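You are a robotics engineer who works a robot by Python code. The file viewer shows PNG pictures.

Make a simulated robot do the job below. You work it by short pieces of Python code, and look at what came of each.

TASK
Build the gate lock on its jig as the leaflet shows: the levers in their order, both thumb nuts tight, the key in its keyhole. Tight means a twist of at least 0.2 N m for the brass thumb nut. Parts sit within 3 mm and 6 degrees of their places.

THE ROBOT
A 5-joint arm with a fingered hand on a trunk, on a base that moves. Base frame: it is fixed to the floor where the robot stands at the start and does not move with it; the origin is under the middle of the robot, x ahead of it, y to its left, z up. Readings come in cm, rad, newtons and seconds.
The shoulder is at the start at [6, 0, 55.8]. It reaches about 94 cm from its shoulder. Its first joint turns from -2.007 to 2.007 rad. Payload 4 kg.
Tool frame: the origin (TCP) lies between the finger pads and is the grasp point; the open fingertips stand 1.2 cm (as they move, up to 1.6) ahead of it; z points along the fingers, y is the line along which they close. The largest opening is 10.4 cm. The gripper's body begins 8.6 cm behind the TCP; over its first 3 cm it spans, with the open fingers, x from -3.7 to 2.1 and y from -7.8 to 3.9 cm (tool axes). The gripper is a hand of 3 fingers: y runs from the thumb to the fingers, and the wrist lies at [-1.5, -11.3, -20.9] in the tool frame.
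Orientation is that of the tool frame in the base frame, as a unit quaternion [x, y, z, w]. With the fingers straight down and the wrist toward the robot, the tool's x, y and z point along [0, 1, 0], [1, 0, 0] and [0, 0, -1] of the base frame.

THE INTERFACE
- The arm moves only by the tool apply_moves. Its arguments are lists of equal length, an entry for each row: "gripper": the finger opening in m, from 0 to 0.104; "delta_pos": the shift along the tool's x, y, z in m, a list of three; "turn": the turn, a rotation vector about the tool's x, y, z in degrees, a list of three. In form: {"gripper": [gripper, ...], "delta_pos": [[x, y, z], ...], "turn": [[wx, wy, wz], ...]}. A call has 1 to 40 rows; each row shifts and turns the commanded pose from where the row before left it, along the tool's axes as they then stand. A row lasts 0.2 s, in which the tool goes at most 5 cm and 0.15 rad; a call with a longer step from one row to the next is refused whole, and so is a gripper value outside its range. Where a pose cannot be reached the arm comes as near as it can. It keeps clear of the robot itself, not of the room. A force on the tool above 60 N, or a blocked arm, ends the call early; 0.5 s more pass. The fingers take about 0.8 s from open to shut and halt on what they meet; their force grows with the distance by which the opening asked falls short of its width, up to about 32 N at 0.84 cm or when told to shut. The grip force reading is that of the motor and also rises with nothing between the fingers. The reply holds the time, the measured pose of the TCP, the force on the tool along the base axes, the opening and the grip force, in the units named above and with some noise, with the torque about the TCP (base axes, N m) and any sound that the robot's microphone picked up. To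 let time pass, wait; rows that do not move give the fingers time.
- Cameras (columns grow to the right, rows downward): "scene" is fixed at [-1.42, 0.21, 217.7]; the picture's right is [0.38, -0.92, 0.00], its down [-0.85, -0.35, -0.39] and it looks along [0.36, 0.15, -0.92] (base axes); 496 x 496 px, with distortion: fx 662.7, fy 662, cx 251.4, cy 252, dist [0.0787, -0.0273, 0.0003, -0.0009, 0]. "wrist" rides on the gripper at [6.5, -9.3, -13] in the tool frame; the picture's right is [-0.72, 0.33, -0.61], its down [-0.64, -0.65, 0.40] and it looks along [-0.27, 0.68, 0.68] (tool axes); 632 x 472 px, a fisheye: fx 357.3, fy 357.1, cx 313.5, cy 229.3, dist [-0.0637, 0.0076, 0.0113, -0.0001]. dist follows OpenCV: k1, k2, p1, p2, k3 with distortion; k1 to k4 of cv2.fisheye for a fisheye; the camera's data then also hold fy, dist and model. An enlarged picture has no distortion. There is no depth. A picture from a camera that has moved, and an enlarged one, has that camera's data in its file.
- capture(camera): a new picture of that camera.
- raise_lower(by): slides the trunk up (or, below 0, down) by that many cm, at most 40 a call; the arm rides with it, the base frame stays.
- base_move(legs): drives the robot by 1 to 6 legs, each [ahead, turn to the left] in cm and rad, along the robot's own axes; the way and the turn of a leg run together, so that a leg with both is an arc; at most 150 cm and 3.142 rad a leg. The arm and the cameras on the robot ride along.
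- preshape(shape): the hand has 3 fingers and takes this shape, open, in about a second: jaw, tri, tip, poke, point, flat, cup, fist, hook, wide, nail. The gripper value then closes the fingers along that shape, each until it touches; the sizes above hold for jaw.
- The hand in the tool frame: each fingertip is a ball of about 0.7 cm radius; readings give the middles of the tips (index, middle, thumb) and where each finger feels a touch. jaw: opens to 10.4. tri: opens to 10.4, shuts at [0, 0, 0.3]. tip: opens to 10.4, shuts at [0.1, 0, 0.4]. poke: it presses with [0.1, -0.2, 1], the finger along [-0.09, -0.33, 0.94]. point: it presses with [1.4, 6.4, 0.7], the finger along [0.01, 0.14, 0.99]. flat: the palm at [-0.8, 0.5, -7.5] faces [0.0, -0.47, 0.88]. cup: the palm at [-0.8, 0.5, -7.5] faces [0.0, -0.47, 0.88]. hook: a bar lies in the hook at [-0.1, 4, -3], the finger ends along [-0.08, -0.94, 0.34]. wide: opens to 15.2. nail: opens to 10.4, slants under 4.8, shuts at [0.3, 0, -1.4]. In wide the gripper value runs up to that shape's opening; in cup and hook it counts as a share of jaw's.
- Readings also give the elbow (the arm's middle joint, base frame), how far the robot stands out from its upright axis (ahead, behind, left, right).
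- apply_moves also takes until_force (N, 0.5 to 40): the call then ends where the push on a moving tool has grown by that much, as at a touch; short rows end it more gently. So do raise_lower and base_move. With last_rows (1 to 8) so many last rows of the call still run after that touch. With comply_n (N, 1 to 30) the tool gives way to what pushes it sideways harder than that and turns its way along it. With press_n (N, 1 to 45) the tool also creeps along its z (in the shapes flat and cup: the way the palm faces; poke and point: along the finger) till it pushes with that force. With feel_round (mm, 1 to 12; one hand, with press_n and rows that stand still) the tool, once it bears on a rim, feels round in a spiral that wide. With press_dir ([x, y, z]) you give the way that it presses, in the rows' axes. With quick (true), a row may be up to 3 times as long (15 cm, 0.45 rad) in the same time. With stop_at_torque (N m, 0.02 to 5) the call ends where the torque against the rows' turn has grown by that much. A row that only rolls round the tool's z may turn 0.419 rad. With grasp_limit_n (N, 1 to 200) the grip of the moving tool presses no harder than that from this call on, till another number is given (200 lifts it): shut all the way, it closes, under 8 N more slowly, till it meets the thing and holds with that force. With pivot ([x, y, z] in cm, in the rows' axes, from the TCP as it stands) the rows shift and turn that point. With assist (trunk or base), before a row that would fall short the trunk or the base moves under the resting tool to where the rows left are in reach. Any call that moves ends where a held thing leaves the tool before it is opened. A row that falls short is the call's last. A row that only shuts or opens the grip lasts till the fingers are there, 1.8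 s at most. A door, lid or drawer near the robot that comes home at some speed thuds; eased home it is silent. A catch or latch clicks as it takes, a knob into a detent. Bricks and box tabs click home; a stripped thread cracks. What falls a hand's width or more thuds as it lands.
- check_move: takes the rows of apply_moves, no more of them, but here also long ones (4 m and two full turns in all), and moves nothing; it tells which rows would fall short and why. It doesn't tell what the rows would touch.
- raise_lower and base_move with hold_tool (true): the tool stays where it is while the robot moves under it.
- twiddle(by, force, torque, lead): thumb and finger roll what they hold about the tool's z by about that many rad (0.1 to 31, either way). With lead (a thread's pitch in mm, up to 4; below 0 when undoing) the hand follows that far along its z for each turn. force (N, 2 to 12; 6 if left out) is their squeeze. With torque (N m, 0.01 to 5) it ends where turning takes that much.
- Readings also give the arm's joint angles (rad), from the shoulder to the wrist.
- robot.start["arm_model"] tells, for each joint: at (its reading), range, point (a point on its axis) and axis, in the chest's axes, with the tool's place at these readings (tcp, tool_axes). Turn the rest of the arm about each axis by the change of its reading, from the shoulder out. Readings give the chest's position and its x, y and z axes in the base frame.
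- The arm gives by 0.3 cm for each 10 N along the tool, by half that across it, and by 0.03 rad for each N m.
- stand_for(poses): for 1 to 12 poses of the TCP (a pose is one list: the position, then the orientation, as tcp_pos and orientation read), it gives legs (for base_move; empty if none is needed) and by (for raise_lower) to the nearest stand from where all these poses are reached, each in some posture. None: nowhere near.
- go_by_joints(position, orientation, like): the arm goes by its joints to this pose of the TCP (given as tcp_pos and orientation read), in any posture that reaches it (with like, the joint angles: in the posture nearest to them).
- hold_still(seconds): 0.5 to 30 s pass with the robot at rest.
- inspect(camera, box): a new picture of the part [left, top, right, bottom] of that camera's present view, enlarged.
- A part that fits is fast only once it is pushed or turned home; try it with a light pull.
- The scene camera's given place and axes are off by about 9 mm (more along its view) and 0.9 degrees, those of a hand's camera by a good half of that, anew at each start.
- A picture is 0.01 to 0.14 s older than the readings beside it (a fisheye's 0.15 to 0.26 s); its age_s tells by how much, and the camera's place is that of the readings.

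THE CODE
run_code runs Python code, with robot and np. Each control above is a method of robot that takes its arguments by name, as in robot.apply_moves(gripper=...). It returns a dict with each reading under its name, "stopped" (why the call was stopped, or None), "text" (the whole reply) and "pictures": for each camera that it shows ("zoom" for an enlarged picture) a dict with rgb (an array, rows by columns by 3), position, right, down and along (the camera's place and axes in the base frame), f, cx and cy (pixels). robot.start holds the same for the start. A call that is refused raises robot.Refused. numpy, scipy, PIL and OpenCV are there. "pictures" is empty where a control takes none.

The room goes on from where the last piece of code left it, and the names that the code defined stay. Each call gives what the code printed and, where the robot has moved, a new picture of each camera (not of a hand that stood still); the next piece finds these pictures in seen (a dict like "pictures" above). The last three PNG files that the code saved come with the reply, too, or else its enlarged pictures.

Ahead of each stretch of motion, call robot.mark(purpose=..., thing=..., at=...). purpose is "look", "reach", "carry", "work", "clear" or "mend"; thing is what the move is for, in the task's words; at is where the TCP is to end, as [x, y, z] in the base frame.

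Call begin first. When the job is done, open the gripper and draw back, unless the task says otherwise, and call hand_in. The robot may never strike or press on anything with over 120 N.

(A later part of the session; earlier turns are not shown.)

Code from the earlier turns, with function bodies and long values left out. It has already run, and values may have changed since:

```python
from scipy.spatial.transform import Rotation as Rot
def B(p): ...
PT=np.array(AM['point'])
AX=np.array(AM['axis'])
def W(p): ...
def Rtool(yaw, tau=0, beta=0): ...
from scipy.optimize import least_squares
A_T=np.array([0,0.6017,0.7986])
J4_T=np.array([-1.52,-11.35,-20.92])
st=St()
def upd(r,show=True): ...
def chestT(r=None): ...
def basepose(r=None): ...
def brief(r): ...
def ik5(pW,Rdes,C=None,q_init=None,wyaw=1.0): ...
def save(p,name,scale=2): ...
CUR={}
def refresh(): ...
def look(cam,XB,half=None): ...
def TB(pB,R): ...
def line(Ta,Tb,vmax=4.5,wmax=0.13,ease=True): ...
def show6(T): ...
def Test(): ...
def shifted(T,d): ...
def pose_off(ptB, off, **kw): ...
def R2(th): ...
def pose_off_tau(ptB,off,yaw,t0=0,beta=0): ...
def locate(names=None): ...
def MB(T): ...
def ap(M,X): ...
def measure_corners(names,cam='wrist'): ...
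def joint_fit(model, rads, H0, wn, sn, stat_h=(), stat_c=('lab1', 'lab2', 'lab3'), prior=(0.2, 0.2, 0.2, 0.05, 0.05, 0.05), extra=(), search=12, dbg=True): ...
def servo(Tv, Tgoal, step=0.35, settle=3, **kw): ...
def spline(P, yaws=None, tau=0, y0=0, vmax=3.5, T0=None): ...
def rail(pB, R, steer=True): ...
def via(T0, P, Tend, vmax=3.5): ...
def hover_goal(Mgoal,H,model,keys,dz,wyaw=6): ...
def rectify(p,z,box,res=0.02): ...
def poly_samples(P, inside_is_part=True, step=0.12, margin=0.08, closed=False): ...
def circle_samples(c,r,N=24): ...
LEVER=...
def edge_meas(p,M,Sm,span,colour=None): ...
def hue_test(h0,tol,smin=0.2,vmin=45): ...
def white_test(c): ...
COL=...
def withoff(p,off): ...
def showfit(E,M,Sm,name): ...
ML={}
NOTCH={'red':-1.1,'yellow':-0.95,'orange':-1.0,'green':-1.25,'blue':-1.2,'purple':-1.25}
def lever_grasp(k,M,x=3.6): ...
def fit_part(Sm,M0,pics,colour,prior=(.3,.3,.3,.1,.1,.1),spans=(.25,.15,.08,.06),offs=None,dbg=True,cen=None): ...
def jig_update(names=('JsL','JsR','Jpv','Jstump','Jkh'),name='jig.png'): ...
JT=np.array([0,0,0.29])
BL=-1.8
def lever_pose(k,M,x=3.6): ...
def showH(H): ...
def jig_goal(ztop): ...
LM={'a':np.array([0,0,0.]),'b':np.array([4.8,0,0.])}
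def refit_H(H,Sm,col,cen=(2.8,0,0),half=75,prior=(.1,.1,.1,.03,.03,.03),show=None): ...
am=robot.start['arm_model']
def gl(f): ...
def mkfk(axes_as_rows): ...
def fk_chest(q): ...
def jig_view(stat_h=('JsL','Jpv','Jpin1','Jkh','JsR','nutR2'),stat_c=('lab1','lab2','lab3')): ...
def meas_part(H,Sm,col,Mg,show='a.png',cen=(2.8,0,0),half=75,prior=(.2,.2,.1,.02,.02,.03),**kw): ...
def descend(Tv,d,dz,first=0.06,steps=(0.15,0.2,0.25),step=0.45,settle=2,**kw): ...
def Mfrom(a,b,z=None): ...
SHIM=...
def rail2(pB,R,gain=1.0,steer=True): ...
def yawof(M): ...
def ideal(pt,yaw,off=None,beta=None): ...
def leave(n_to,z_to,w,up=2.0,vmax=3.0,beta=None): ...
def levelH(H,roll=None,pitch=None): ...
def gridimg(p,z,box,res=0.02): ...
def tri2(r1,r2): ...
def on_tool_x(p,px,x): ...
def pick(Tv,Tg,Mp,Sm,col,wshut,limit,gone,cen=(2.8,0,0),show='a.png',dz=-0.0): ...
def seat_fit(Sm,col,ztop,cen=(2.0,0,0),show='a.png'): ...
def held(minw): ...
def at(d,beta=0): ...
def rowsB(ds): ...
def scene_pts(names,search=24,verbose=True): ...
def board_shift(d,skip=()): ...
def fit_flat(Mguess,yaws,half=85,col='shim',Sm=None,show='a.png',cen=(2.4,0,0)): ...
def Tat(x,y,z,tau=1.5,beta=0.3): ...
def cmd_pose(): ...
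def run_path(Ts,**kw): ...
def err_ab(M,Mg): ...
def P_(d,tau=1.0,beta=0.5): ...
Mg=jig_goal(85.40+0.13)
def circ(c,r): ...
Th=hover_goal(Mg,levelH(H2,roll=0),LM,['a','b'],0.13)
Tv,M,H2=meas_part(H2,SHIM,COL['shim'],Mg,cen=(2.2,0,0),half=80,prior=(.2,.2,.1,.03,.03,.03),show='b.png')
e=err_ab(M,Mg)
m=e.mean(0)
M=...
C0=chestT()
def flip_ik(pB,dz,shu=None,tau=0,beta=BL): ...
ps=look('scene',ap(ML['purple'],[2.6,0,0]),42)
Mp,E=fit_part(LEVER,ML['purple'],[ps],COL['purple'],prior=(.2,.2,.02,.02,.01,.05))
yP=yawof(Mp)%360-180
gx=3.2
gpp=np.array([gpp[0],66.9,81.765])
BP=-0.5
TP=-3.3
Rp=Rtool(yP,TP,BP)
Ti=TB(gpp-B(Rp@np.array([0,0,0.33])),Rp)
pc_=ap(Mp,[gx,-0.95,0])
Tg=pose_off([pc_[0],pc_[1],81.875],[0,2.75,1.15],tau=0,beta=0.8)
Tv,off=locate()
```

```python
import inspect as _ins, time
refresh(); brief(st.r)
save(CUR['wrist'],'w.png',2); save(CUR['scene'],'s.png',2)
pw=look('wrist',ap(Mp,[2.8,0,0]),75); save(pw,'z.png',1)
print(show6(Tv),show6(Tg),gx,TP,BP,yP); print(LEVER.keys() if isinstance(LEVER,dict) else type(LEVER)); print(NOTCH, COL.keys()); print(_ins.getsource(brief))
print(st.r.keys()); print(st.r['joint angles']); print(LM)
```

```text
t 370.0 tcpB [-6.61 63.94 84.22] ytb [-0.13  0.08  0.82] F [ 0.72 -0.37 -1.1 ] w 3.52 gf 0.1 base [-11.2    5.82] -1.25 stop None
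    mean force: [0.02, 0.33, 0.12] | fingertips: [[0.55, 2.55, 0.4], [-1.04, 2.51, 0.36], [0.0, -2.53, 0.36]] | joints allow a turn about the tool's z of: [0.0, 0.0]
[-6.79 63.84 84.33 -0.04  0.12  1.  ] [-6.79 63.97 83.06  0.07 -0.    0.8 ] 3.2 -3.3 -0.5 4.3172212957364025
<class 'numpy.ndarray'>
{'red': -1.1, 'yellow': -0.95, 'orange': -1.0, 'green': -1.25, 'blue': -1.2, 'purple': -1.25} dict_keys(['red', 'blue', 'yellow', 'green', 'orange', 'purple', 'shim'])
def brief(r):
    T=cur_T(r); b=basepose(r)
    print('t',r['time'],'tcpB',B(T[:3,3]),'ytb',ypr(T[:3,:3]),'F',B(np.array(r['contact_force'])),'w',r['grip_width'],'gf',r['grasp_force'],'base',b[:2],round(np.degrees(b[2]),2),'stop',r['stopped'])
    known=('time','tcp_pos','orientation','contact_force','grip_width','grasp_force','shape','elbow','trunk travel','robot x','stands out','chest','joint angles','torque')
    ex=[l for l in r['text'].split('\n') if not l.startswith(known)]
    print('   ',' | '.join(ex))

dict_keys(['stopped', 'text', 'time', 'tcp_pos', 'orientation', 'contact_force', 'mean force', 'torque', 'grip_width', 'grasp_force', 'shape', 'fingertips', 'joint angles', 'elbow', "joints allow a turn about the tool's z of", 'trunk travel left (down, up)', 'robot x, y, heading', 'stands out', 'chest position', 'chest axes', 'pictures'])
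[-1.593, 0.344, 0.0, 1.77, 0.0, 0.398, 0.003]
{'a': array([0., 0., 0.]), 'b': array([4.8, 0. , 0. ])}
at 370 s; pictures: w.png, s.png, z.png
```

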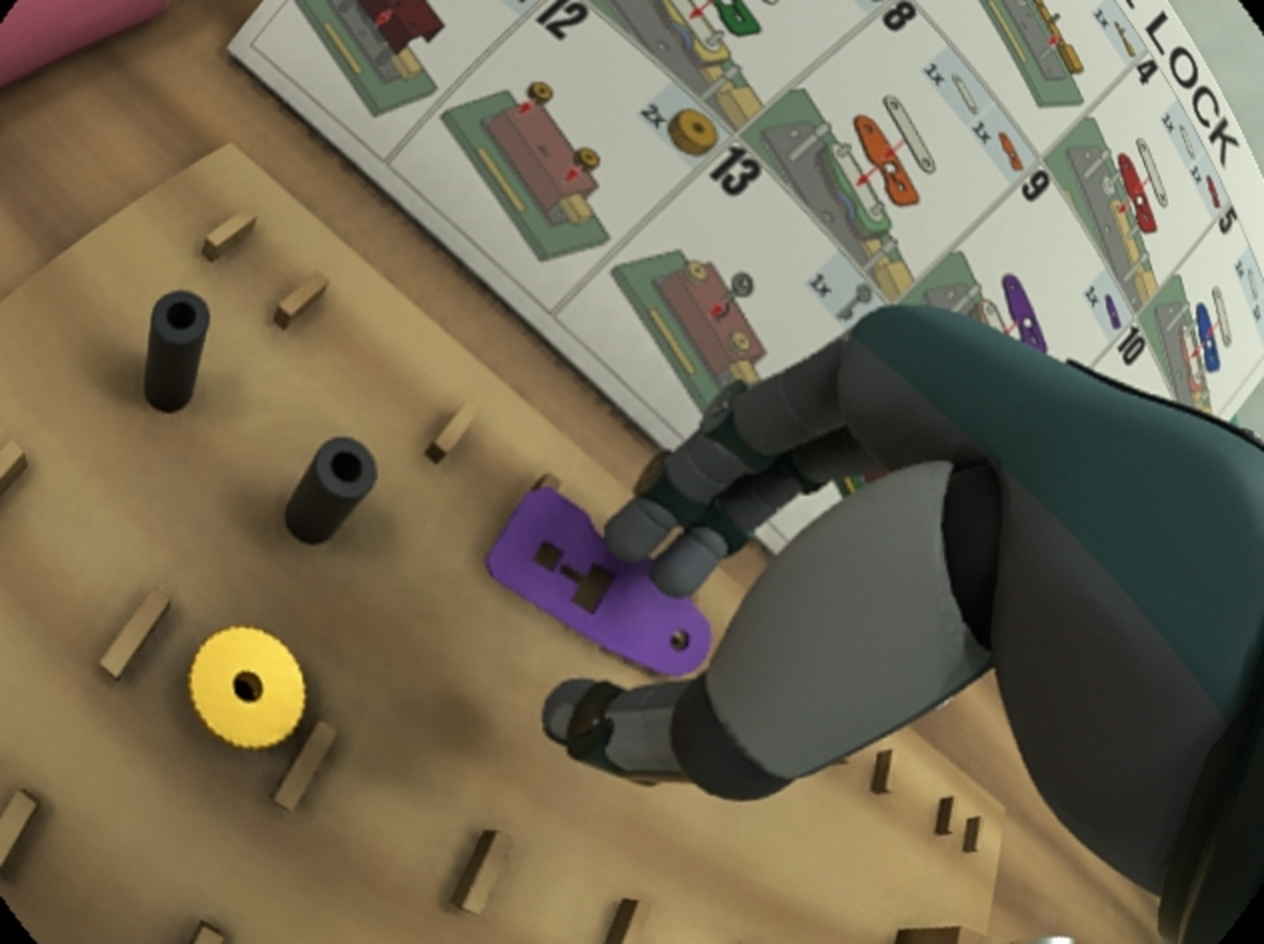

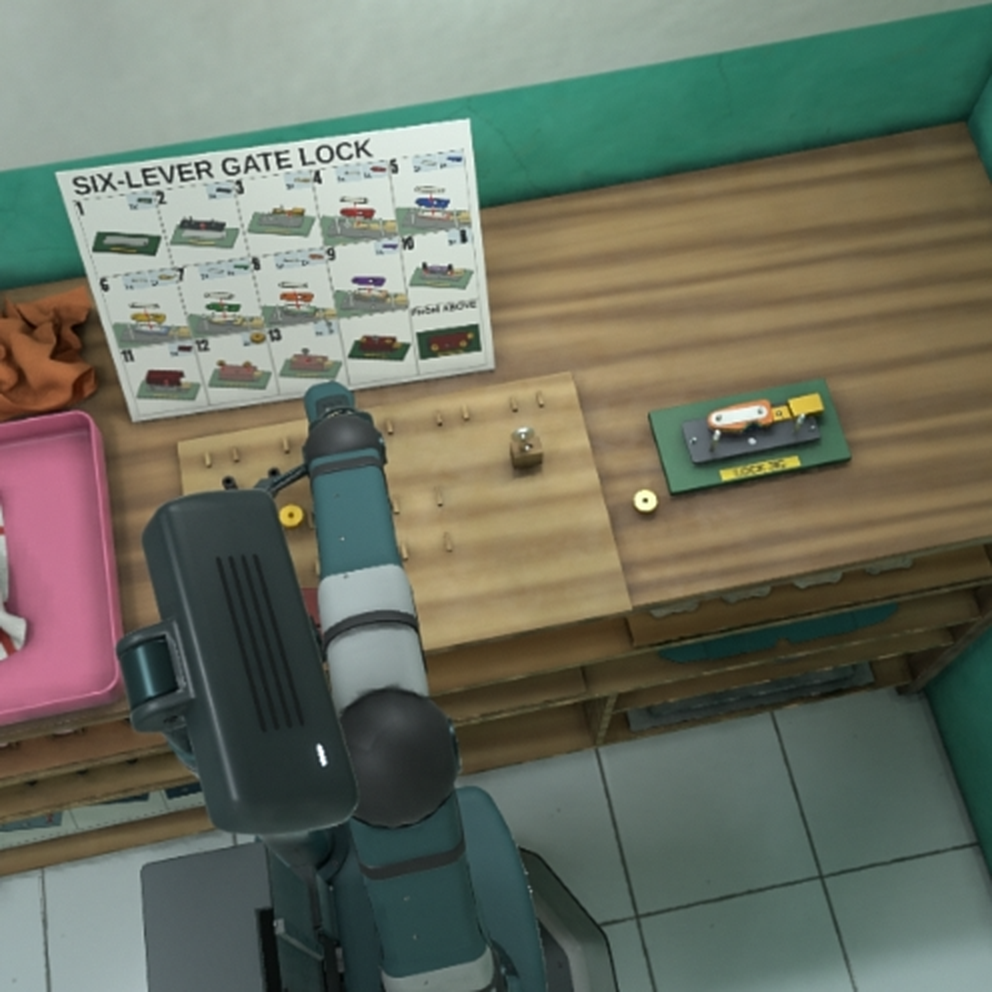

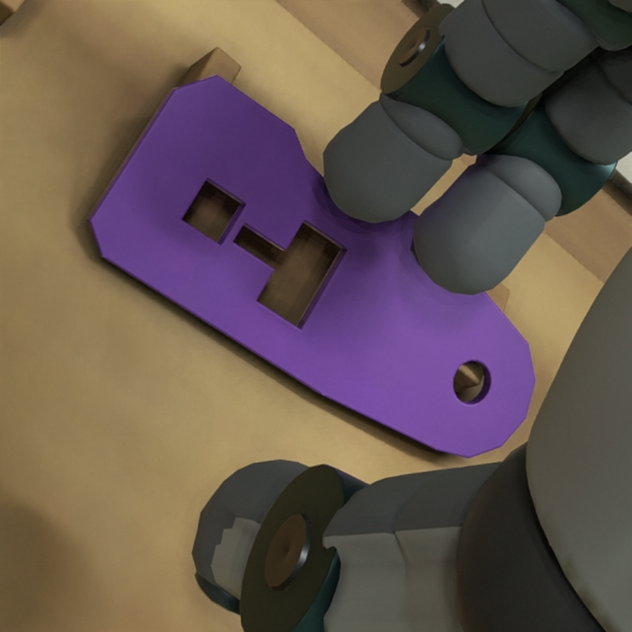

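```python
robot.mark(purpose='work',thing='purple lever',at=W(B(Tg[:3,3])).tolist())
Tg2=shifted(Tg,[0,0.12,-0.3])
q,Ta=ik5(Tv[:3,3],Tv[:3,:3]); Ta[:3,3]=Tv[:3,3]
Tm=shifted(Tg2,[0,0,0.95])
Ts=[Ta]+line(Ta,Tm,0.4,0.03,ease=False)[1:]+line(Tm,Tg2,0.2,0.03,ease=False)[1:]
r=run_path(Ts,check=False,until_force=2.5)
Tv,off=locate(); pw=look('wrist',ap(Mp,[2.8,0,0]),75); save(pw,'z.png',1)
```

```text
t 371.9 tcpB [-6.72 64.22 83.17] ytb [-0.13  0.08  0.82] F [-0.22  0.03  0.9 ] w 3.53 gf 0.2 base [-11.2    5.82] -1.25 stop stopped in row 7: the force on the tool changed by as much as was asked; the commanded pose now lies on the row's line, as far along as the tool got
    fingertips: [[0.55, 2.55, 0.4], [-1.04, 2.51, 0.36], [0.0, -2.53, 0.36]] | touch: [[1.0, 2.55, 1.21], -, -] | joints allow a turn about the tool's z of: [0.0, 0.0] | stopped in row 7: the force on the tool changed by as much as was asked; the commanded pose now lies on the row's line, as far along as the tool got
  loc 3 res 1.33 vision [-6.86 64.17 83.22 -0.06  0.07  0.93] est [-6.74 64.26 83.12 -0.11  0.1   0.87]
at 372 s; pictures: scene, wrist, z.png
```

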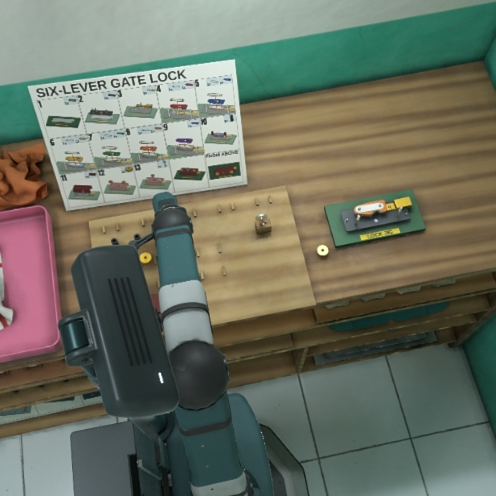

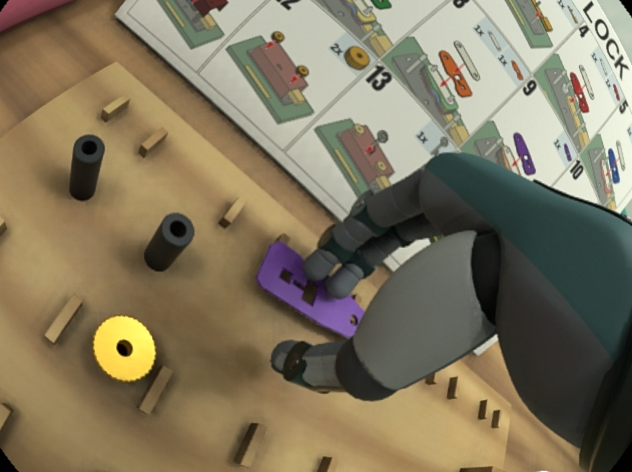

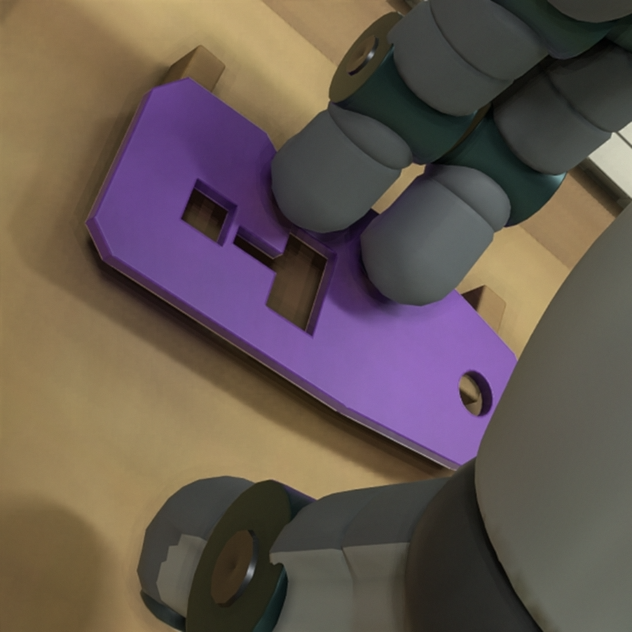

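```python
SP=LEVER
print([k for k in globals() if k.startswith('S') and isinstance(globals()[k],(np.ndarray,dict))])
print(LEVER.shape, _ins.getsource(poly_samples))
try: print(SL.keys())
except Exception as e: print(e)
```

```text
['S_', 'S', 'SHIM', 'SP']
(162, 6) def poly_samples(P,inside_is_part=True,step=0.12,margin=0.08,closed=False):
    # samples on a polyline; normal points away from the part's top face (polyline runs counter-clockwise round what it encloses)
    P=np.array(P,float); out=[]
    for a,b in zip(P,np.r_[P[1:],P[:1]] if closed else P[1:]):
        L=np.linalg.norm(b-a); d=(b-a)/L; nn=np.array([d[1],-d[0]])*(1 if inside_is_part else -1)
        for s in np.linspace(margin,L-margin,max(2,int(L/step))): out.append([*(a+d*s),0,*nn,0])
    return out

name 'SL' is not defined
at 372 s; pictures: none, as the robot has not moved
```

```python
print(LEVER[:,:2].min(0),LEVER[:,:2].max(0))
best=None
for roll in (0,8,16):
    M0=np.eye(4); M0[:3,:3]=Rot.from_euler('xyz',[-roll,0,184.3],degrees=True).as_matrix(); M0[:3,3]=[-3.53,66.2,81.87]
    M,E=fit_part(LEVER,M0,[pw],COL['purple'],prior=(.3,.3,.1,.15,.03,.1),offs=off)
    if best is None or st.fitq[0]>best[0]: best=(st.fitq[0],M,E)
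_,M,E=best; showfit(E,M,LEVER,'a.png'); Mp2=M; print(np.degrees(Rot.from_matrix(Mp[:3,:3]).as_euler('xyz')))
```

```text
[-0.47 -1.6 ] [6.2 1.3]
  edges [146] of 162 inl 0.91 med 0.21 pos [-3.51 66.13 81.9 ] rot [   0.14    0.24 -174.98]
  edges [146] of 162 inl 0.92 med 0.22 pos [-3.5  66.14 81.89] rot [   0.07    0.34 -175.04]
  edges [146] of 162 inl 0.91 med 0.26 pos [-3.49 66.14 81.88] rot [  -0.03    0.39 -175.07]
[ -27.26    1.72 -175.68]
at 372 s; pictures: a.png
```

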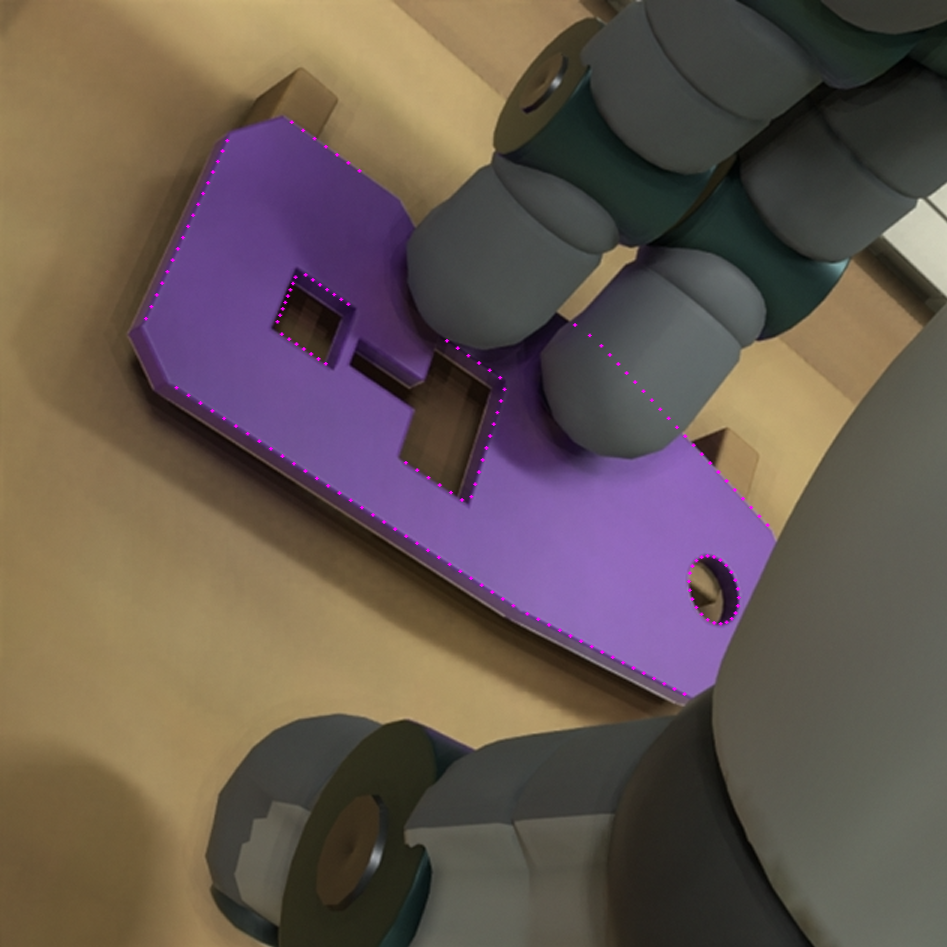

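```python
robot.mark(purpose='work',thing='purple lever',at=W(B(Tv[:3,3])+[0,1.05,0]).tolist())
ds=rowsB([[0,0,0],[0,.15,0],[0,.25,0],[0,.25,0],[0,.25,0],[0,.15,0]])
r=upd(robot.apply_moves(gripper=[st.grip]*len(ds),delta_pos=ds,turn=[[0,0,0]]*len(ds),press_n=2.5))
Tv,off=locate(); M0=Mp2.copy(); M0[1,3]+=0.9; pw=look('wrist',ap(M0,[2.8,0,0]),75); best=None
for dn in (0,.4,.8,1.1):
    M0=Mp2.copy(); M0[1,3]+=dn
    M,E=fit_part(LEVER,M0,[pw],COL['purple'],prior=(.3,.3,.05,.03,.03,.1),offs=off)
    if best is None or st.fitq[0]>best[0]: best=(st.fitq[0],M,E)
_,M,E=best; showfit(E,M,LEVER,'a.png'); Mp3=M
```

```text
t 373.6 tcpB [-6.84 65.33 83.06] ytb [-0.13  0.08  0.82] F [ 0.27 -0.31  1.6 ] w 3.61 gf 0.0 base [-11.2    5.82] -1.25 stop None
    fingertips: [[0.54, 2.69, 0.4], [-1.07, 2.34, 0.28], [0.0, -2.53, 0.36]] | touch: [-, [-0.81, 2.23, 1.11], -] | joints allow a turn about the tool's z of: [0.0, 0.0]
  loc 3 res 0.95 vision [-6.82 65.11 83.24 -0.09 -0.01  0.85] est [-6.77 65.28 83.04 -0.11  0.1   0.93]
  edges [27] of 162 inl 0.89 med 0.37 pos [-3.58 66.14 81.91] rot [  -1.08    0.68 -174.35]
  edges [150] of 162 inl 0.88 med 0.25 pos [-3.63 66.59 81.91] rot [   0.12    0.52 -176.69]
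  edges [150] of 162 inl 0.88 med 0.25 pos [-3.62 66.59 81.91] rot [   0.1     0.55 -176.7 ]
  edges [36] of 162 inl 0.78 med 0.25 pos [-3.64 66.91 81.9 ] rot [   0.44    0.56 -176.75]
at 374 s; pictures: scene, wrist, a.png
```

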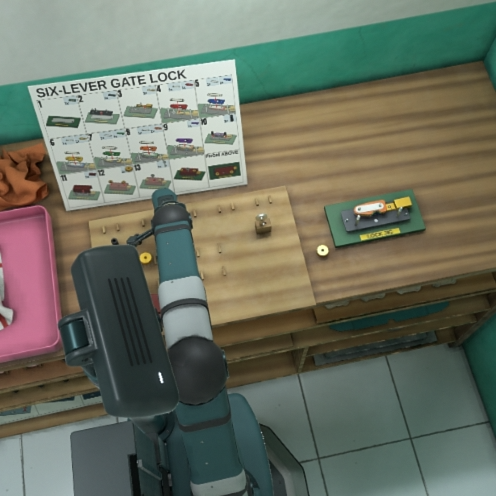

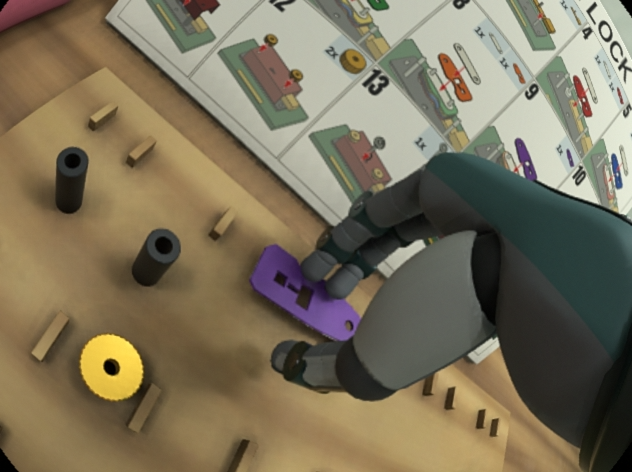

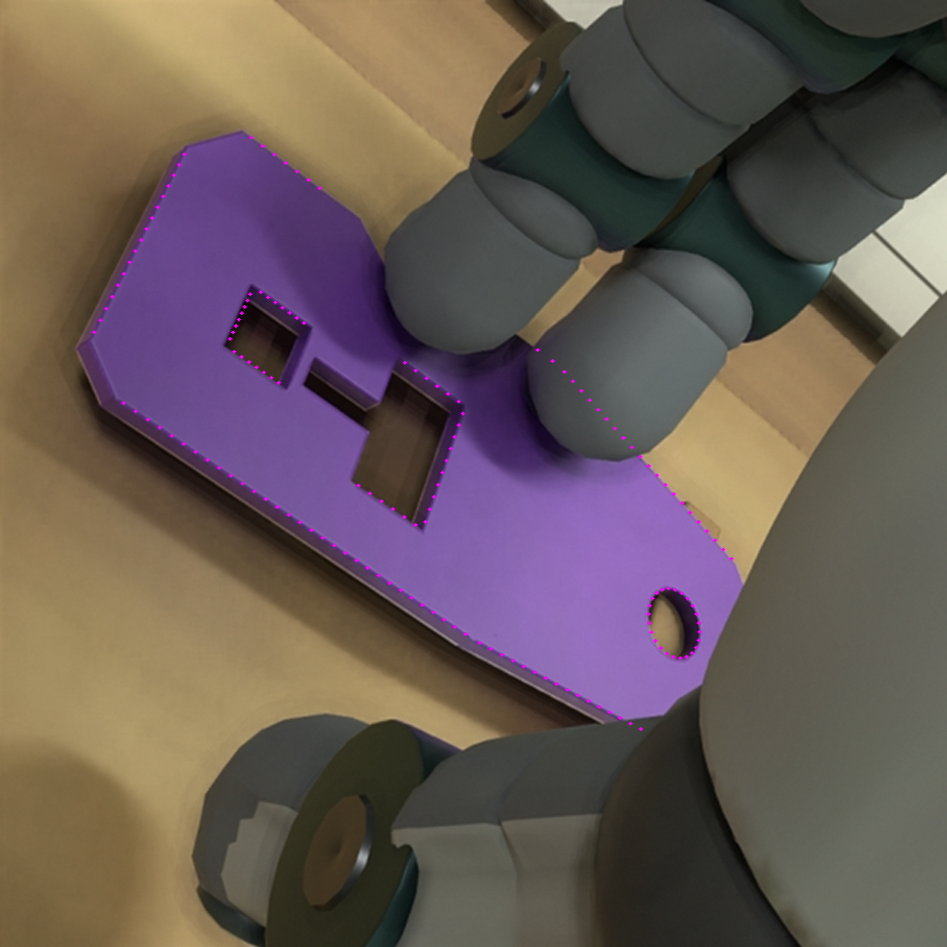

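```python
robot.mark(purpose='work',thing='purple lever',at=W(B(Tv[:3,3])+[0,.55,0]).tolist())
ds=rowsB([[0,.14,0]]*4)
r=upd(robot.apply_moves(gripper=[st.grip]*len(ds),delta_pos=ds,turn=[[0,0,0]]*len(ds),press_n=2.5))
def fitP(Mg,dns,off):
    pw=look('wrist',ap(Mg,[2.8,0,0]),75); best=None
    for dn in dns:
        M0=Mg.copy(); M0[1,3]+=dn
        M,E=fit_part(LEVER,M0,[pw],COL['purple'],prior=(.3,.3,.05,.03,.03,.1),offs=off)
        if best is None or st.fitq[0]>best[0]: best=(st.fitq[0],M,E)
    _,M,E=best; showfit(E,M,LEVER,'a.png'); return M
Tv,off=locate(); Mp4=fitP(Mp3,(0,.25,.5),off)
```

```text
t 374.9 tcpB [-6.56 65.9  82.97] ytb [-0.13  0.08  0.82] F [-0.5  -0.02 -0.4 ] w 3.5 gf 0.1 base [-11.2    5.82] -1.25 stop None
    fingertips: [[0.56, 2.54, 0.46], [-1.08, 2.62, 0.49], [0.0, -2.53, 0.36]] | joints allow a turn about the tool's z of: [0.0, 0.0]
  loc 3 res 0.8 vision [-6.77 65.73 83.13 -0.03  0.06  1.06] est [-6.65 65.84 82.99 -0.11  0.1   0.99]
  edges [144] of 162 inl 0.9 med 0.34 pos [-3.57 66.75 81.91] rot [   7.69    0.59 -177.28]
  edges [144] of 162 inl 0.88 med 0.38 pos [-3.57 66.75 81.91] rot [   7.69    0.61 -177.3 ]
  edges [144] of 162 inl 0.88 med 0.37 pos [-3.57 66.75 81.91] rot [   7.68    0.68 -177.35]
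at 375 s; pictures: scene, wrist, a.png
```

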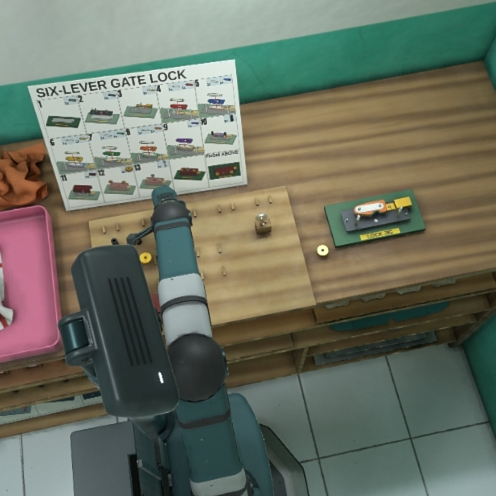

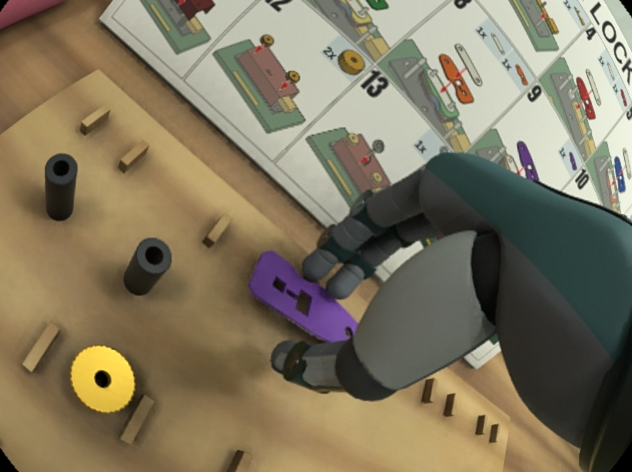

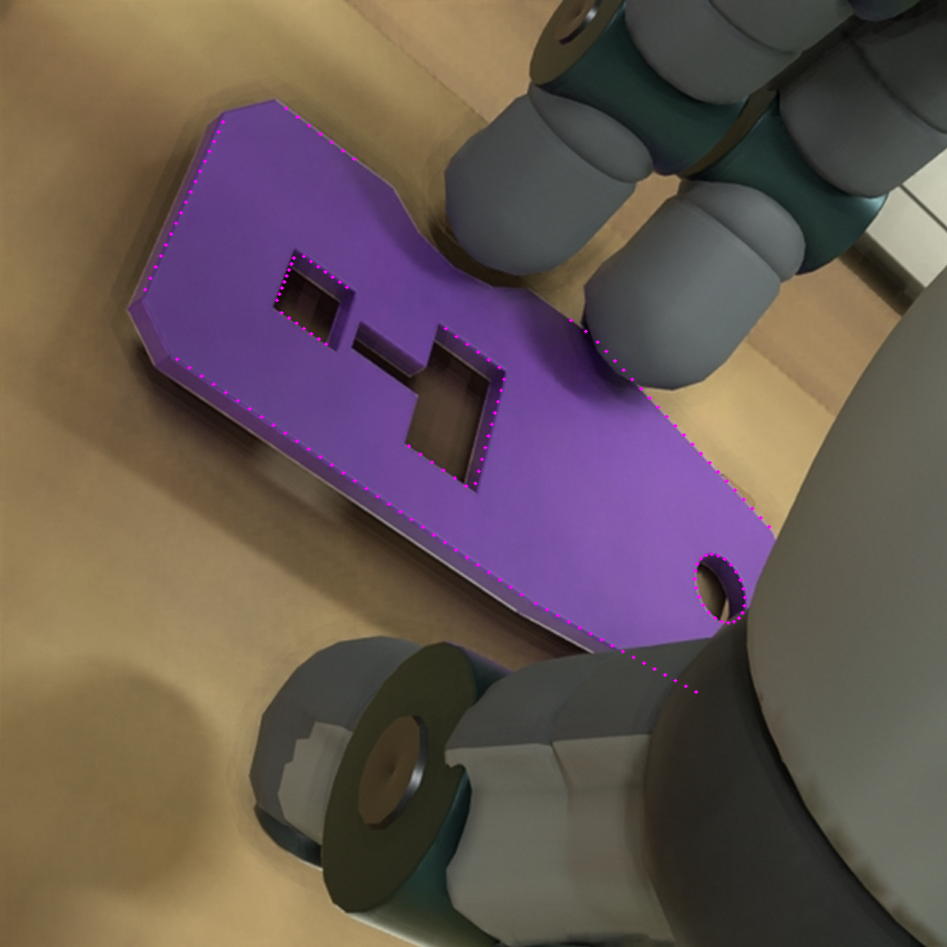

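```python
Tv,off=locate(); pw=look('wrist',ap(Mp4,[2.8,0,0]),75)
M,E=fit_part(LEVER,Mp4,[pw],COL['purple'],prior=(.3,.3,.3,.2,.03,.1),offs=off); showfit(E,M,LEVER,'a.png'); Mp5=M
print(JT,BL)
```

```text
loc 3 res 0.8 vision [-6.77 65.73 83.13 -0.03  0.06  1.06] est [-6.65 65.84 82.99 -0.11  0.1   0.99]
  edges [144] of 162 inl 0.88 med 0.26 pos [-3.63 66.69 82.  ] rot [   8.59   -0.34 -176.68]
[0.   0.   0.29] -1.8
at 375 s; pictures: a.png
```

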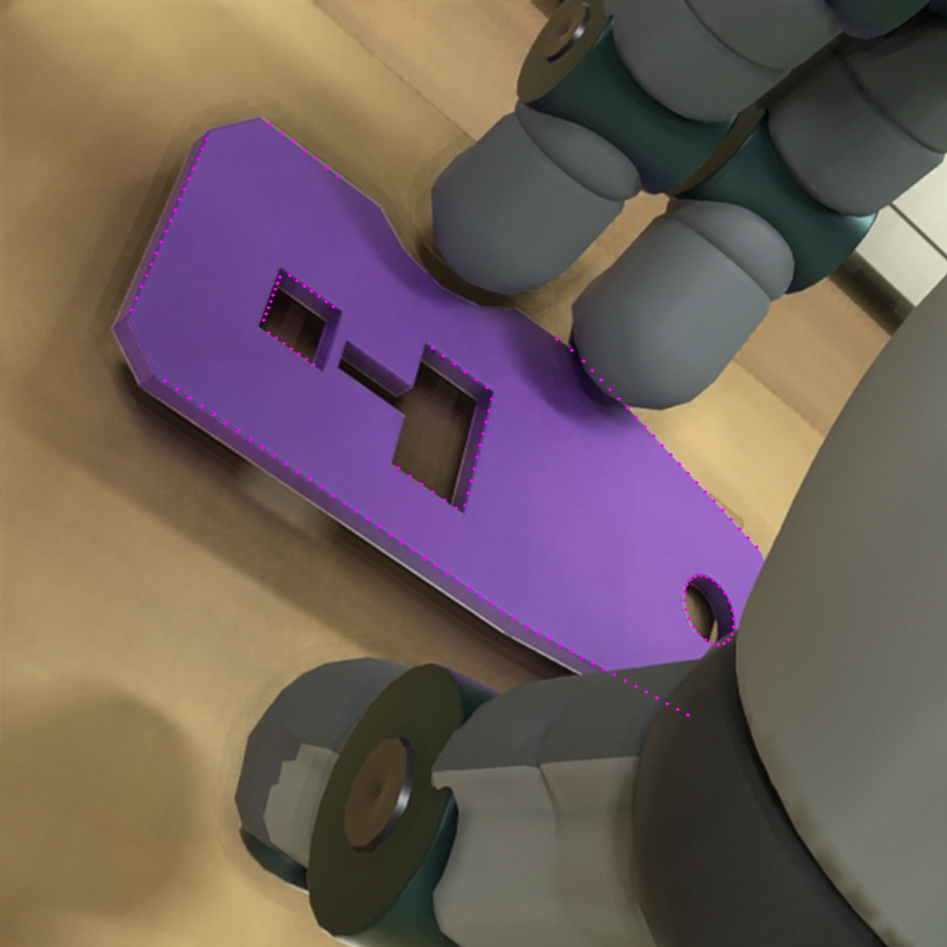

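```python
Ml=np.eye(4); Ml[:3,:3]=Rot.from_euler('z',183.1,degrees=True).as_matrix(); Ml[:3,3]=[-3.6,66.75,81.88]
def pgrasp(M,yaw=4.0): return pose_off_tau(ap(M,[gx,-0.06,-0.11]),JT,yaw,beta=BP)
Tg=pgrasp(Ml); print(show6(Tg))
Th=shifted(Tg,[0,0,1.15])
robot.mark(purpose='reach',thing='purple lever',at=Tg[:3,3].tolist())
q,Ta=ik5(Tv[:3,3],Tv[:3,:3]); Ta[:3,3]=Tv[:3,3]
Ts=line(Ta,Th,0.3,0.02,ease=False); print(len(Ts))
r=run_path(Ts,grip=0.042,settle=3,check=False)
Tv,off=locate(); pw=look('wrist',ap(Ml,[2.8,0,0]),75)
M,E=fit_part(LEVER,Ml,[pw],COL['purple'],prior=(.3,.3,.05,.1,.03,.1),offs=off); showfit(E,M,LEVER,'a.png'); Mp6=M
```

```text
[-6.81 66.63 82.06  4.02 -2.8  -0.5 ]
6
t 376.6 tcpB [-6.7  66.75 83.1 ] ytb [ 3.98 -2.67 -0.53] F [-0.03  0.14  0.3 ] w 4.04 gf 0.1 base [-11.2    5.82] -1.25 stop None
    mean force: [0.2, -0.18, 0.24] | fingertips: [[0.61, 2.83, 0.37], [-1.11, 2.8, 0.42], [0.01, -2.8, 0.31]] | joints allow a turn about the tool's z of: [0.0, 0.0]
  loc 3 res 0.94 vision [-6.87 66.67 83.22  3.96 -2.88 -0.4 ] est [-6.76 66.73 83.12  3.98 -2.75 -0.41]
  edges [115] of 162 inl 0.93 med 0.17 pos [-3.66 66.61 81.9 ] rot [  -0.      0.24 -176.94]
at 377 s; pictures: scene, wrist, a.png
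```

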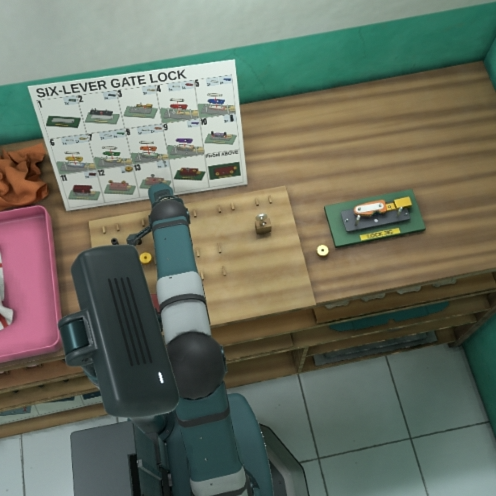

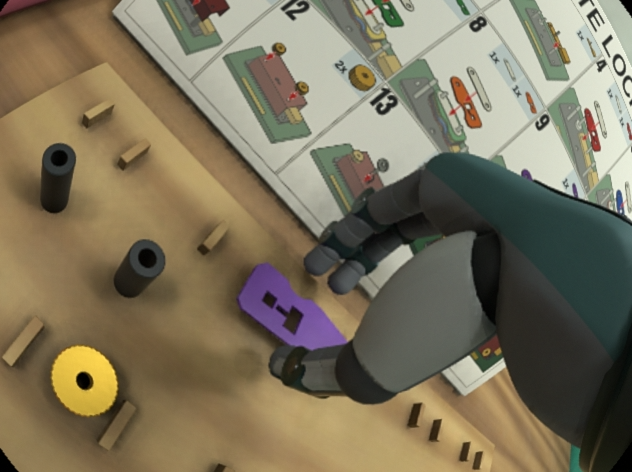

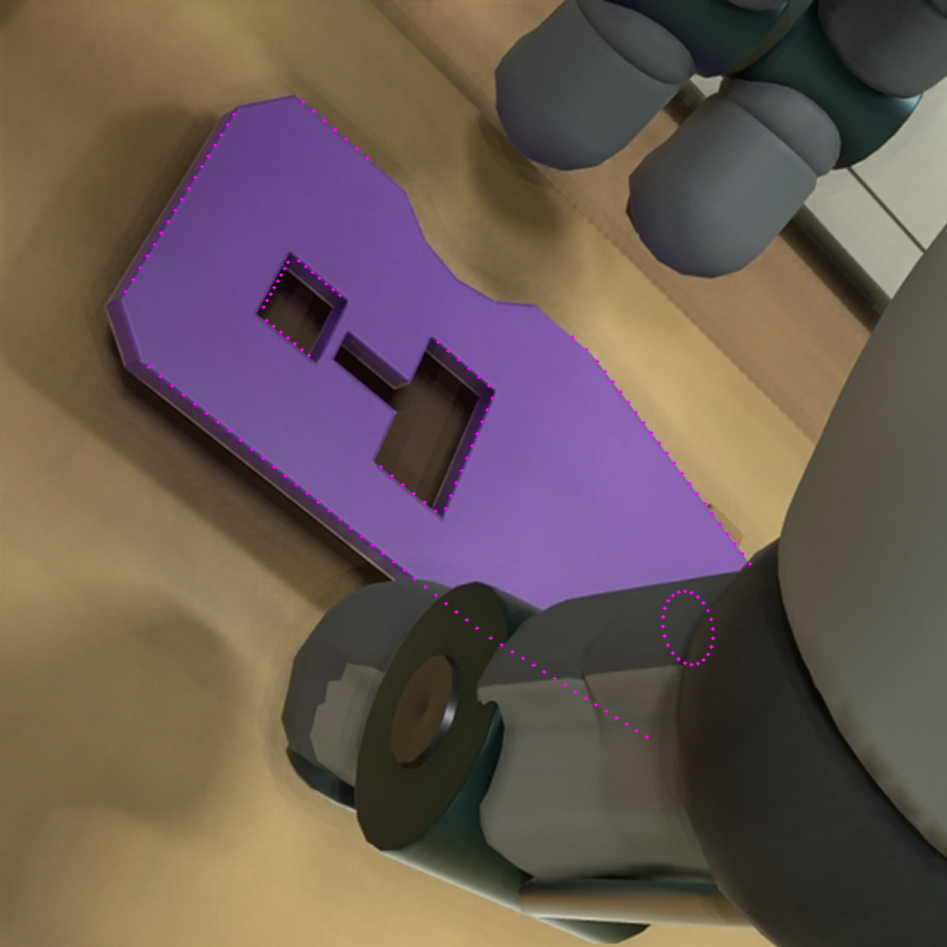

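```python
Tg=pgrasp(Mp6,4.0); print(show6(Tg))
Hn=np.linalg.inv(MB(Tg))@Mp6; print(Hn.round(3))
Mg=jig_goal(84.78); print(Mg.round(3))
print(am if not isinstance(am,dict) else {k:v for k,v in am.items()})
print(st.r['trunk travel left (down, up)'], st.r['chest position'])
def flipsolve(H,Mg,dz_h,dtrunk,j7,C0,hd,free_base=True):
    def build(x):
        C=C0.copy(); C[:3,3]+=W(np.array([np.cos(hd),np.sin(hd),0])*x[4])+[0,0,dtrunk]
        q=np.zeros(7); q[[0,1,3,5]]=x[:4]; q[6]=j7; return q,C@fk_chest(q)
    def f(x):
        q,T=build(x); M=MB(T)@H; e=Rot.from_matrix(Mg[:3,:3].T@M[:3,:3]).as_rotvec()
        return np.r_[ap(M,[2.4,0,0])-ap(Mg,[2.4,0,0])-[0,0,dz_h],e[0]*30,e[2]*30]
    s=least_squares(f,[-1.6,1.0,0.9,1.9,45.]); q,T=build(s.x); M=MB(T)@H
    return q,s.x[4],T,np.degrees(Rot.from_matrix(M[:3,:3]).as_euler('xyz')),np.abs(s.fun).max()
for dt in (8,10,12,14):
    for j7 in (2.98,-2.98):
        for dzh in (0,3):
            q,s,T,e,res=flipsolve(Hn,Mg,dzh,dt,j7,chestT(),basepose()[2]); print(dt,j7,dzh,q.round(2),round(s,1),show6(T),e.round(1),round(res,3))
```

```text
[-6.87 66.5  82.07  4.02 -2.76 -0.5 ]
[[ 1.    0.02 -0.04 -3.2 ]
 [ 0.02 -1.    0.01 -0.11]
 [-0.04 -0.01 -1.    0.32]
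 [ 0.    0.    0.    1.  ]]
[[ 1.   -0.03  0.   35.74]
 [ 0.03  1.    0.   58.92]
 [ 0.    0.    1.   84.78]
 [ 0.    0.    0.    1.  ]]
{'at': [-1.25053, -0.30997, 0.0, 0.76166, 0.0, 1.04772, 0.09983], 'range': [[-1.95477, 1.95477], [-0.31416, 2.70526], [0.0, 0.0], [0.03491, 2.56563], [0.0, 0.0], [-2.00713, 2.00713], [-3.00197, 3.00197]], 'point': [[6.0, 0.0, -9.99], [6.0, 0.0, 0.01], [5.02, -2.95, 9.7], [3.86, -6.46, 33.47], [4.36, -4.95, 45.31], [7.68, 5.04, 67.0], [9.88, 11.67, 67.5]], 'axis': [[0.0, 0.0001, -1.0], [-0.9492, 0.3148, 0.0], [0.0, 0.0, 0.0], [-0.9492, 0.3148, 0.0], [0.0, 0.0, 0.0], [-0.9492, 0.3148, 0.0], [0.314, 0.9467, 0.0714]], 'slides': [False, False, False, False, False, False, False], 'tcp': [13.38, 28.14, 65.33], 'tool_axes': [[-0.9467, 0.3064, 0.0994], [0.2466, 0.4908, 0.8356], [0.2073, 0.8156, -0.5402]]}
[-41.1, 57.9] [-1.53, 12.53, 89.85]
8 2.98 0 [-1.51  1.02  0.    0.85  0.    1.94  2.98] 38.6 [  38.96   58.95   84.92 -177.51   -5.65   -0.45] [0.  3.1 1.5] 0.0
8 2.98 3 [-1.51  0.99  0.    0.81  0.    2.    2.98] 38.6 [  38.96   58.95   87.92 -177.51   -5.65   -0.45] [0.  3.1 1.5] 0.0
8 -2.98 0 [-1.76  1.07  0.    0.76  0.    1.98 -2.98] 51.4 [  38.92   58.95   85.07 -177.61    5.69   -0.63] [-0.  -8.2  1.5] 0.0
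8 -2.98 3 [-1.76  1.05  0.    0.72  0.    2.04 -2.98] 51.4 [  38.92   58.95   88.07 -177.61    5.69   -0.63] [ 0.  -8.2  1.5] 0.0
10 2.98 0 [-1.51  1.04  0.    0.87  0.    1.9   2.98] 38.6 [  38.96   58.95   84.92 -177.51   -5.65   -0.45] [0.  3.1 1.5] 0.0
10 2.98 3 [-1.51  1.01  0.    0.83  0.    1.96  2.98] 38.6 [  38.96   58.95   87.92 -177.51   -5.65   -0.45] [-0.   3.1  1.5] 0.0
10 -2.98 0 [-1.76  1.09  0.    0.78  0.    1.94 -2.98] 51.4 [  38.92   58.95   85.07 -177.61    5.69   -0.63] [-0.  -8.2  1.5] 0.0
10 -2.98 3 [-1.76  1.06  0.    0.75  0.    2.   -2.98] 51.4 [  38.92   58.95   88.07 -177.61    5.69   -0.63] [-0.  -8.2  1.5] 0.0
12 2.98 0 [-1.51  1.06  0.    0.88  0.    1.86  2.98] 38.6 [  38.96   58.95   84.92 -177.51   -5.65   -0.45] [-0.   3.1  1.5] 0.0
12 2.98 3 [-1.51  1.03  0.    0.86  0.    1.92  2.98] 38.6 [  38.96   58.95   87.92 -177.51   -5.65   -0.45] [0.  3.1 1.5] 0.0
12 -2.98 0 [-1.76  1.11  0.    0.8   0.    1.9  -2.98] 51.4 [  38.92   58.95   85.07 -177.61    5.69   -0.63] [ 0.  -8.2  1.5] 0.0
12 -2.98 3 [-1.76  1.08  0.    0.77  0.    1.96 -2.98] 51.4 [  38.92   58.95   88.07 -177.61    5.69   -0.63] [ 0.  -8.2  1.5] 0.0
14 2.98 0 [-1.51  1.09  0.    0.89  0.    1.83  2.98] 38.6 [  38.96   58.95   84.92 -177.51   -5.65   -0.45] [0.  3.1 1.5] 0.0
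14 2.98 3 [-1.51  1.05  0.    0.87  0.    1.88  2.98] 38.6 [  38.96   58.95   87.92 -177.51   -5.65   -0.45] [-0.   3.1  1.5] 0.0
14 -2.98 0 [-1.76  1.13  0.    0.8   0.    1.87 -2.98] 51.4 [  38.92   58.95   85.07 -177.61    5.69   -0.63] [-0.  -8.2  1.5] 0.0
14 -2.98 3 [-1.76  1.1   0.    0.79  0.    1.92 -2.98] 51.4 [  38.92   58.95   88.07 -177.61    5.69   -0.63] [ 0.  -8.2  1.5] 0.0
at 377 s; pictures: none, as the robot has not moved
```

```python
Tg=pgrasp(Mp6,4.5); print(show6(Tg))
H=pick(Tv,Tg,Mp6,LEVER,COL['purple'],0.019,6.5,[])
print(H.round(3))
```

```text
[-6.87 66.5  82.07  4.53 -3.12 -0.5 ]
t 378.1 tcpB [-6.77 66.71 82.14] ytb [ 4.24 -2.93 -0.52] F [0.57 1.19 1.  ] w 4.15 gf 0.1 base [-11.2    5.82] -1.25 stop stopped in row 3: the force on the tool changed by as much as was asked; the commanded pose now lies on the row's line, as far along as the tool got
    fingertips: [[0.61, 2.83, 0.37], [-1.11, 2.8, 0.42], [0.0, -2.86, 0.27]] | touch: [[0.95, 2.88, 1.19], -, [0.41, -3.22, 1.23]] | joints allow a turn about the tool's z of: [0.0, 0.0] | stopped in row 3: the force on the tool changed by as much as was asked; the commanded pose now lies on the row's line, as far along as the tool got
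t 379.1 tcpB [-6.76 66.71 82.13] ytb [ 4.24 -2.93 -0.52] F [ 0.41 -0.28  0.  ] w 2.76 gf 6.3 base [-11.2    5.82] -1.25 stop None
    mean force: [0.08, 0.03, 0.44] | fingertips: [[0.6, 1.83, 0.43], [-1.02, 2.15, 0.46], [0.18, -1.85, 0.18]] | touch: [[0.76, 1.35, 0.33], [-1.03, 1.55, 0.33], [0.04, -1.29, 0.23]] | joints allow a turn about the tool's z of: [0.0, 0.0]
  loc 3 res 1.02 vision [-6.9  66.49 82.17  4.28 -3.05 -0.38] est [-6.83 66.6  82.15  4.27 -2.93 -0.52]
  edges [101] of 162 inl 0.89 med 0.14 pos [-3.69 66.76 81.9 ] rot [   0.15    0.15 -177.38]
  H [-3.2   0.02  0.44] [  0.63  -2.89 178.34]
[[ 1.    0.03 -0.05 -3.2 ]
 [ 0.03 -1.    0.01  0.02]
 [-0.05 -0.01 -1.    0.44]
 [ 0.    0.    0.    1.  ]]
at 379 s; pictures: scene, wrist, a.png
```

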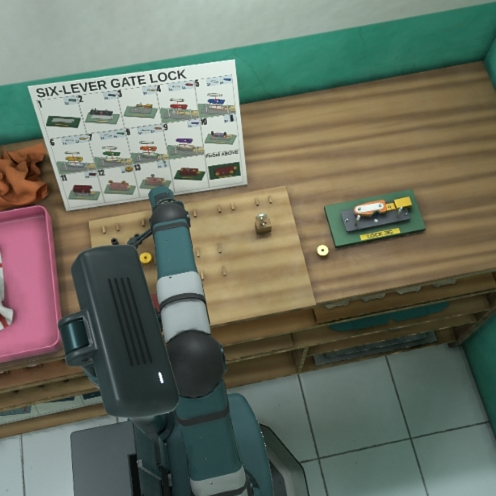

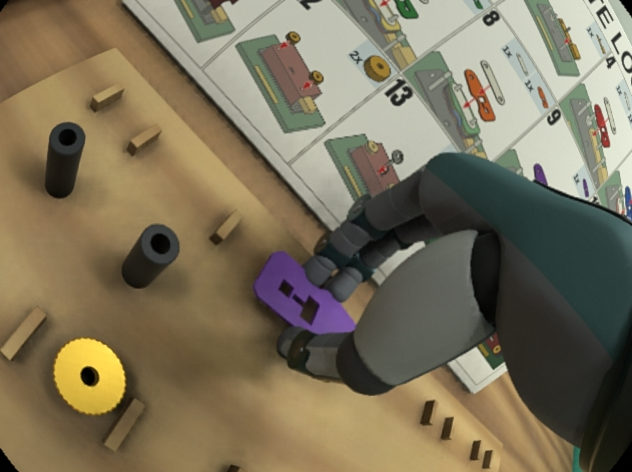

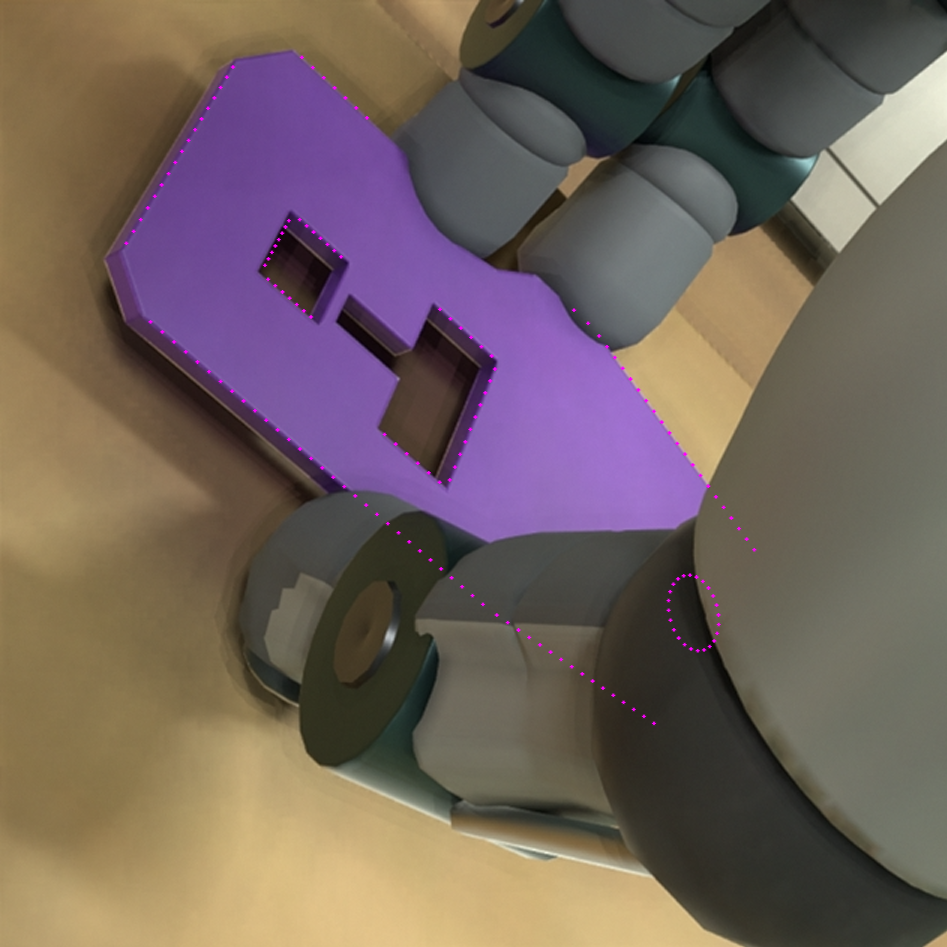

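```python
Mg=jig_goal(84.78)
q,s,T,e,res=flipsolve(H,Mg,1.5,12,2.995,chestT(),basepose()[2]); print(q.round(2),round(s,2),show6(T),e.round(1),res)
robot.mark(purpose='carry',thing='purple lever',at=(T[:3,3]-[0,0,1.5]).tolist())
r=upd(robot.raise_lower(by=12.0))
if held(2.3):
    b=basepose()
    q,s,T,e,res=flipsolve(H,Mg,1.5,0,2.995,chestT(),b[2]); print(q.round(2),round(s,2))
    r=upd(robot.base_move(legs=[[float(s),0.0]]))
    q,s,T,e,res=flipsolve(H,Mg,1.5,0,2.995,chestT(),basepose()[2]); print(q.round(2),round(s,2),show6(T),e.round(1))
    print(held(2.3)); H1=refit_H(H,LEVER,COL['purple'],show='a.png')
```

```text
[-1.53  1.05  0.    0.86  0.    1.89  3.  ] 39.83 [  38.96   59.12   86.53 -176.82   -5.13   -0.48] [0.  2.2 1.5] 2.842170943040401e-14
t 381.2 tcpB [-6.74 66.59 93.97] ytb [ 4.24 -3.03 -0.57] F [ 0.01 -1.22  0.5 ] w 2.57 gf 6.5 base [-11.09   5.79] -1.25 stop None
    fingertips: [[0.54, 1.71, 0.32], [-1.1, 1.95, 0.22], [-0.04, -1.66, 0.2]]
Traceback (most recent call last):
  File "code177", line 5, in <module>
    if held(2.3):
       ~~~~^^^^^
  File "code112", line 2, in held
    def held(minw): return len([t for t in st.r['touch'] if t is not None])==3 and st.r['grip_width']>minw
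                                           ~~~~^^^^^^^^^
KeyError: 'touch'
at 381 s; pictures: scene, wrist
```

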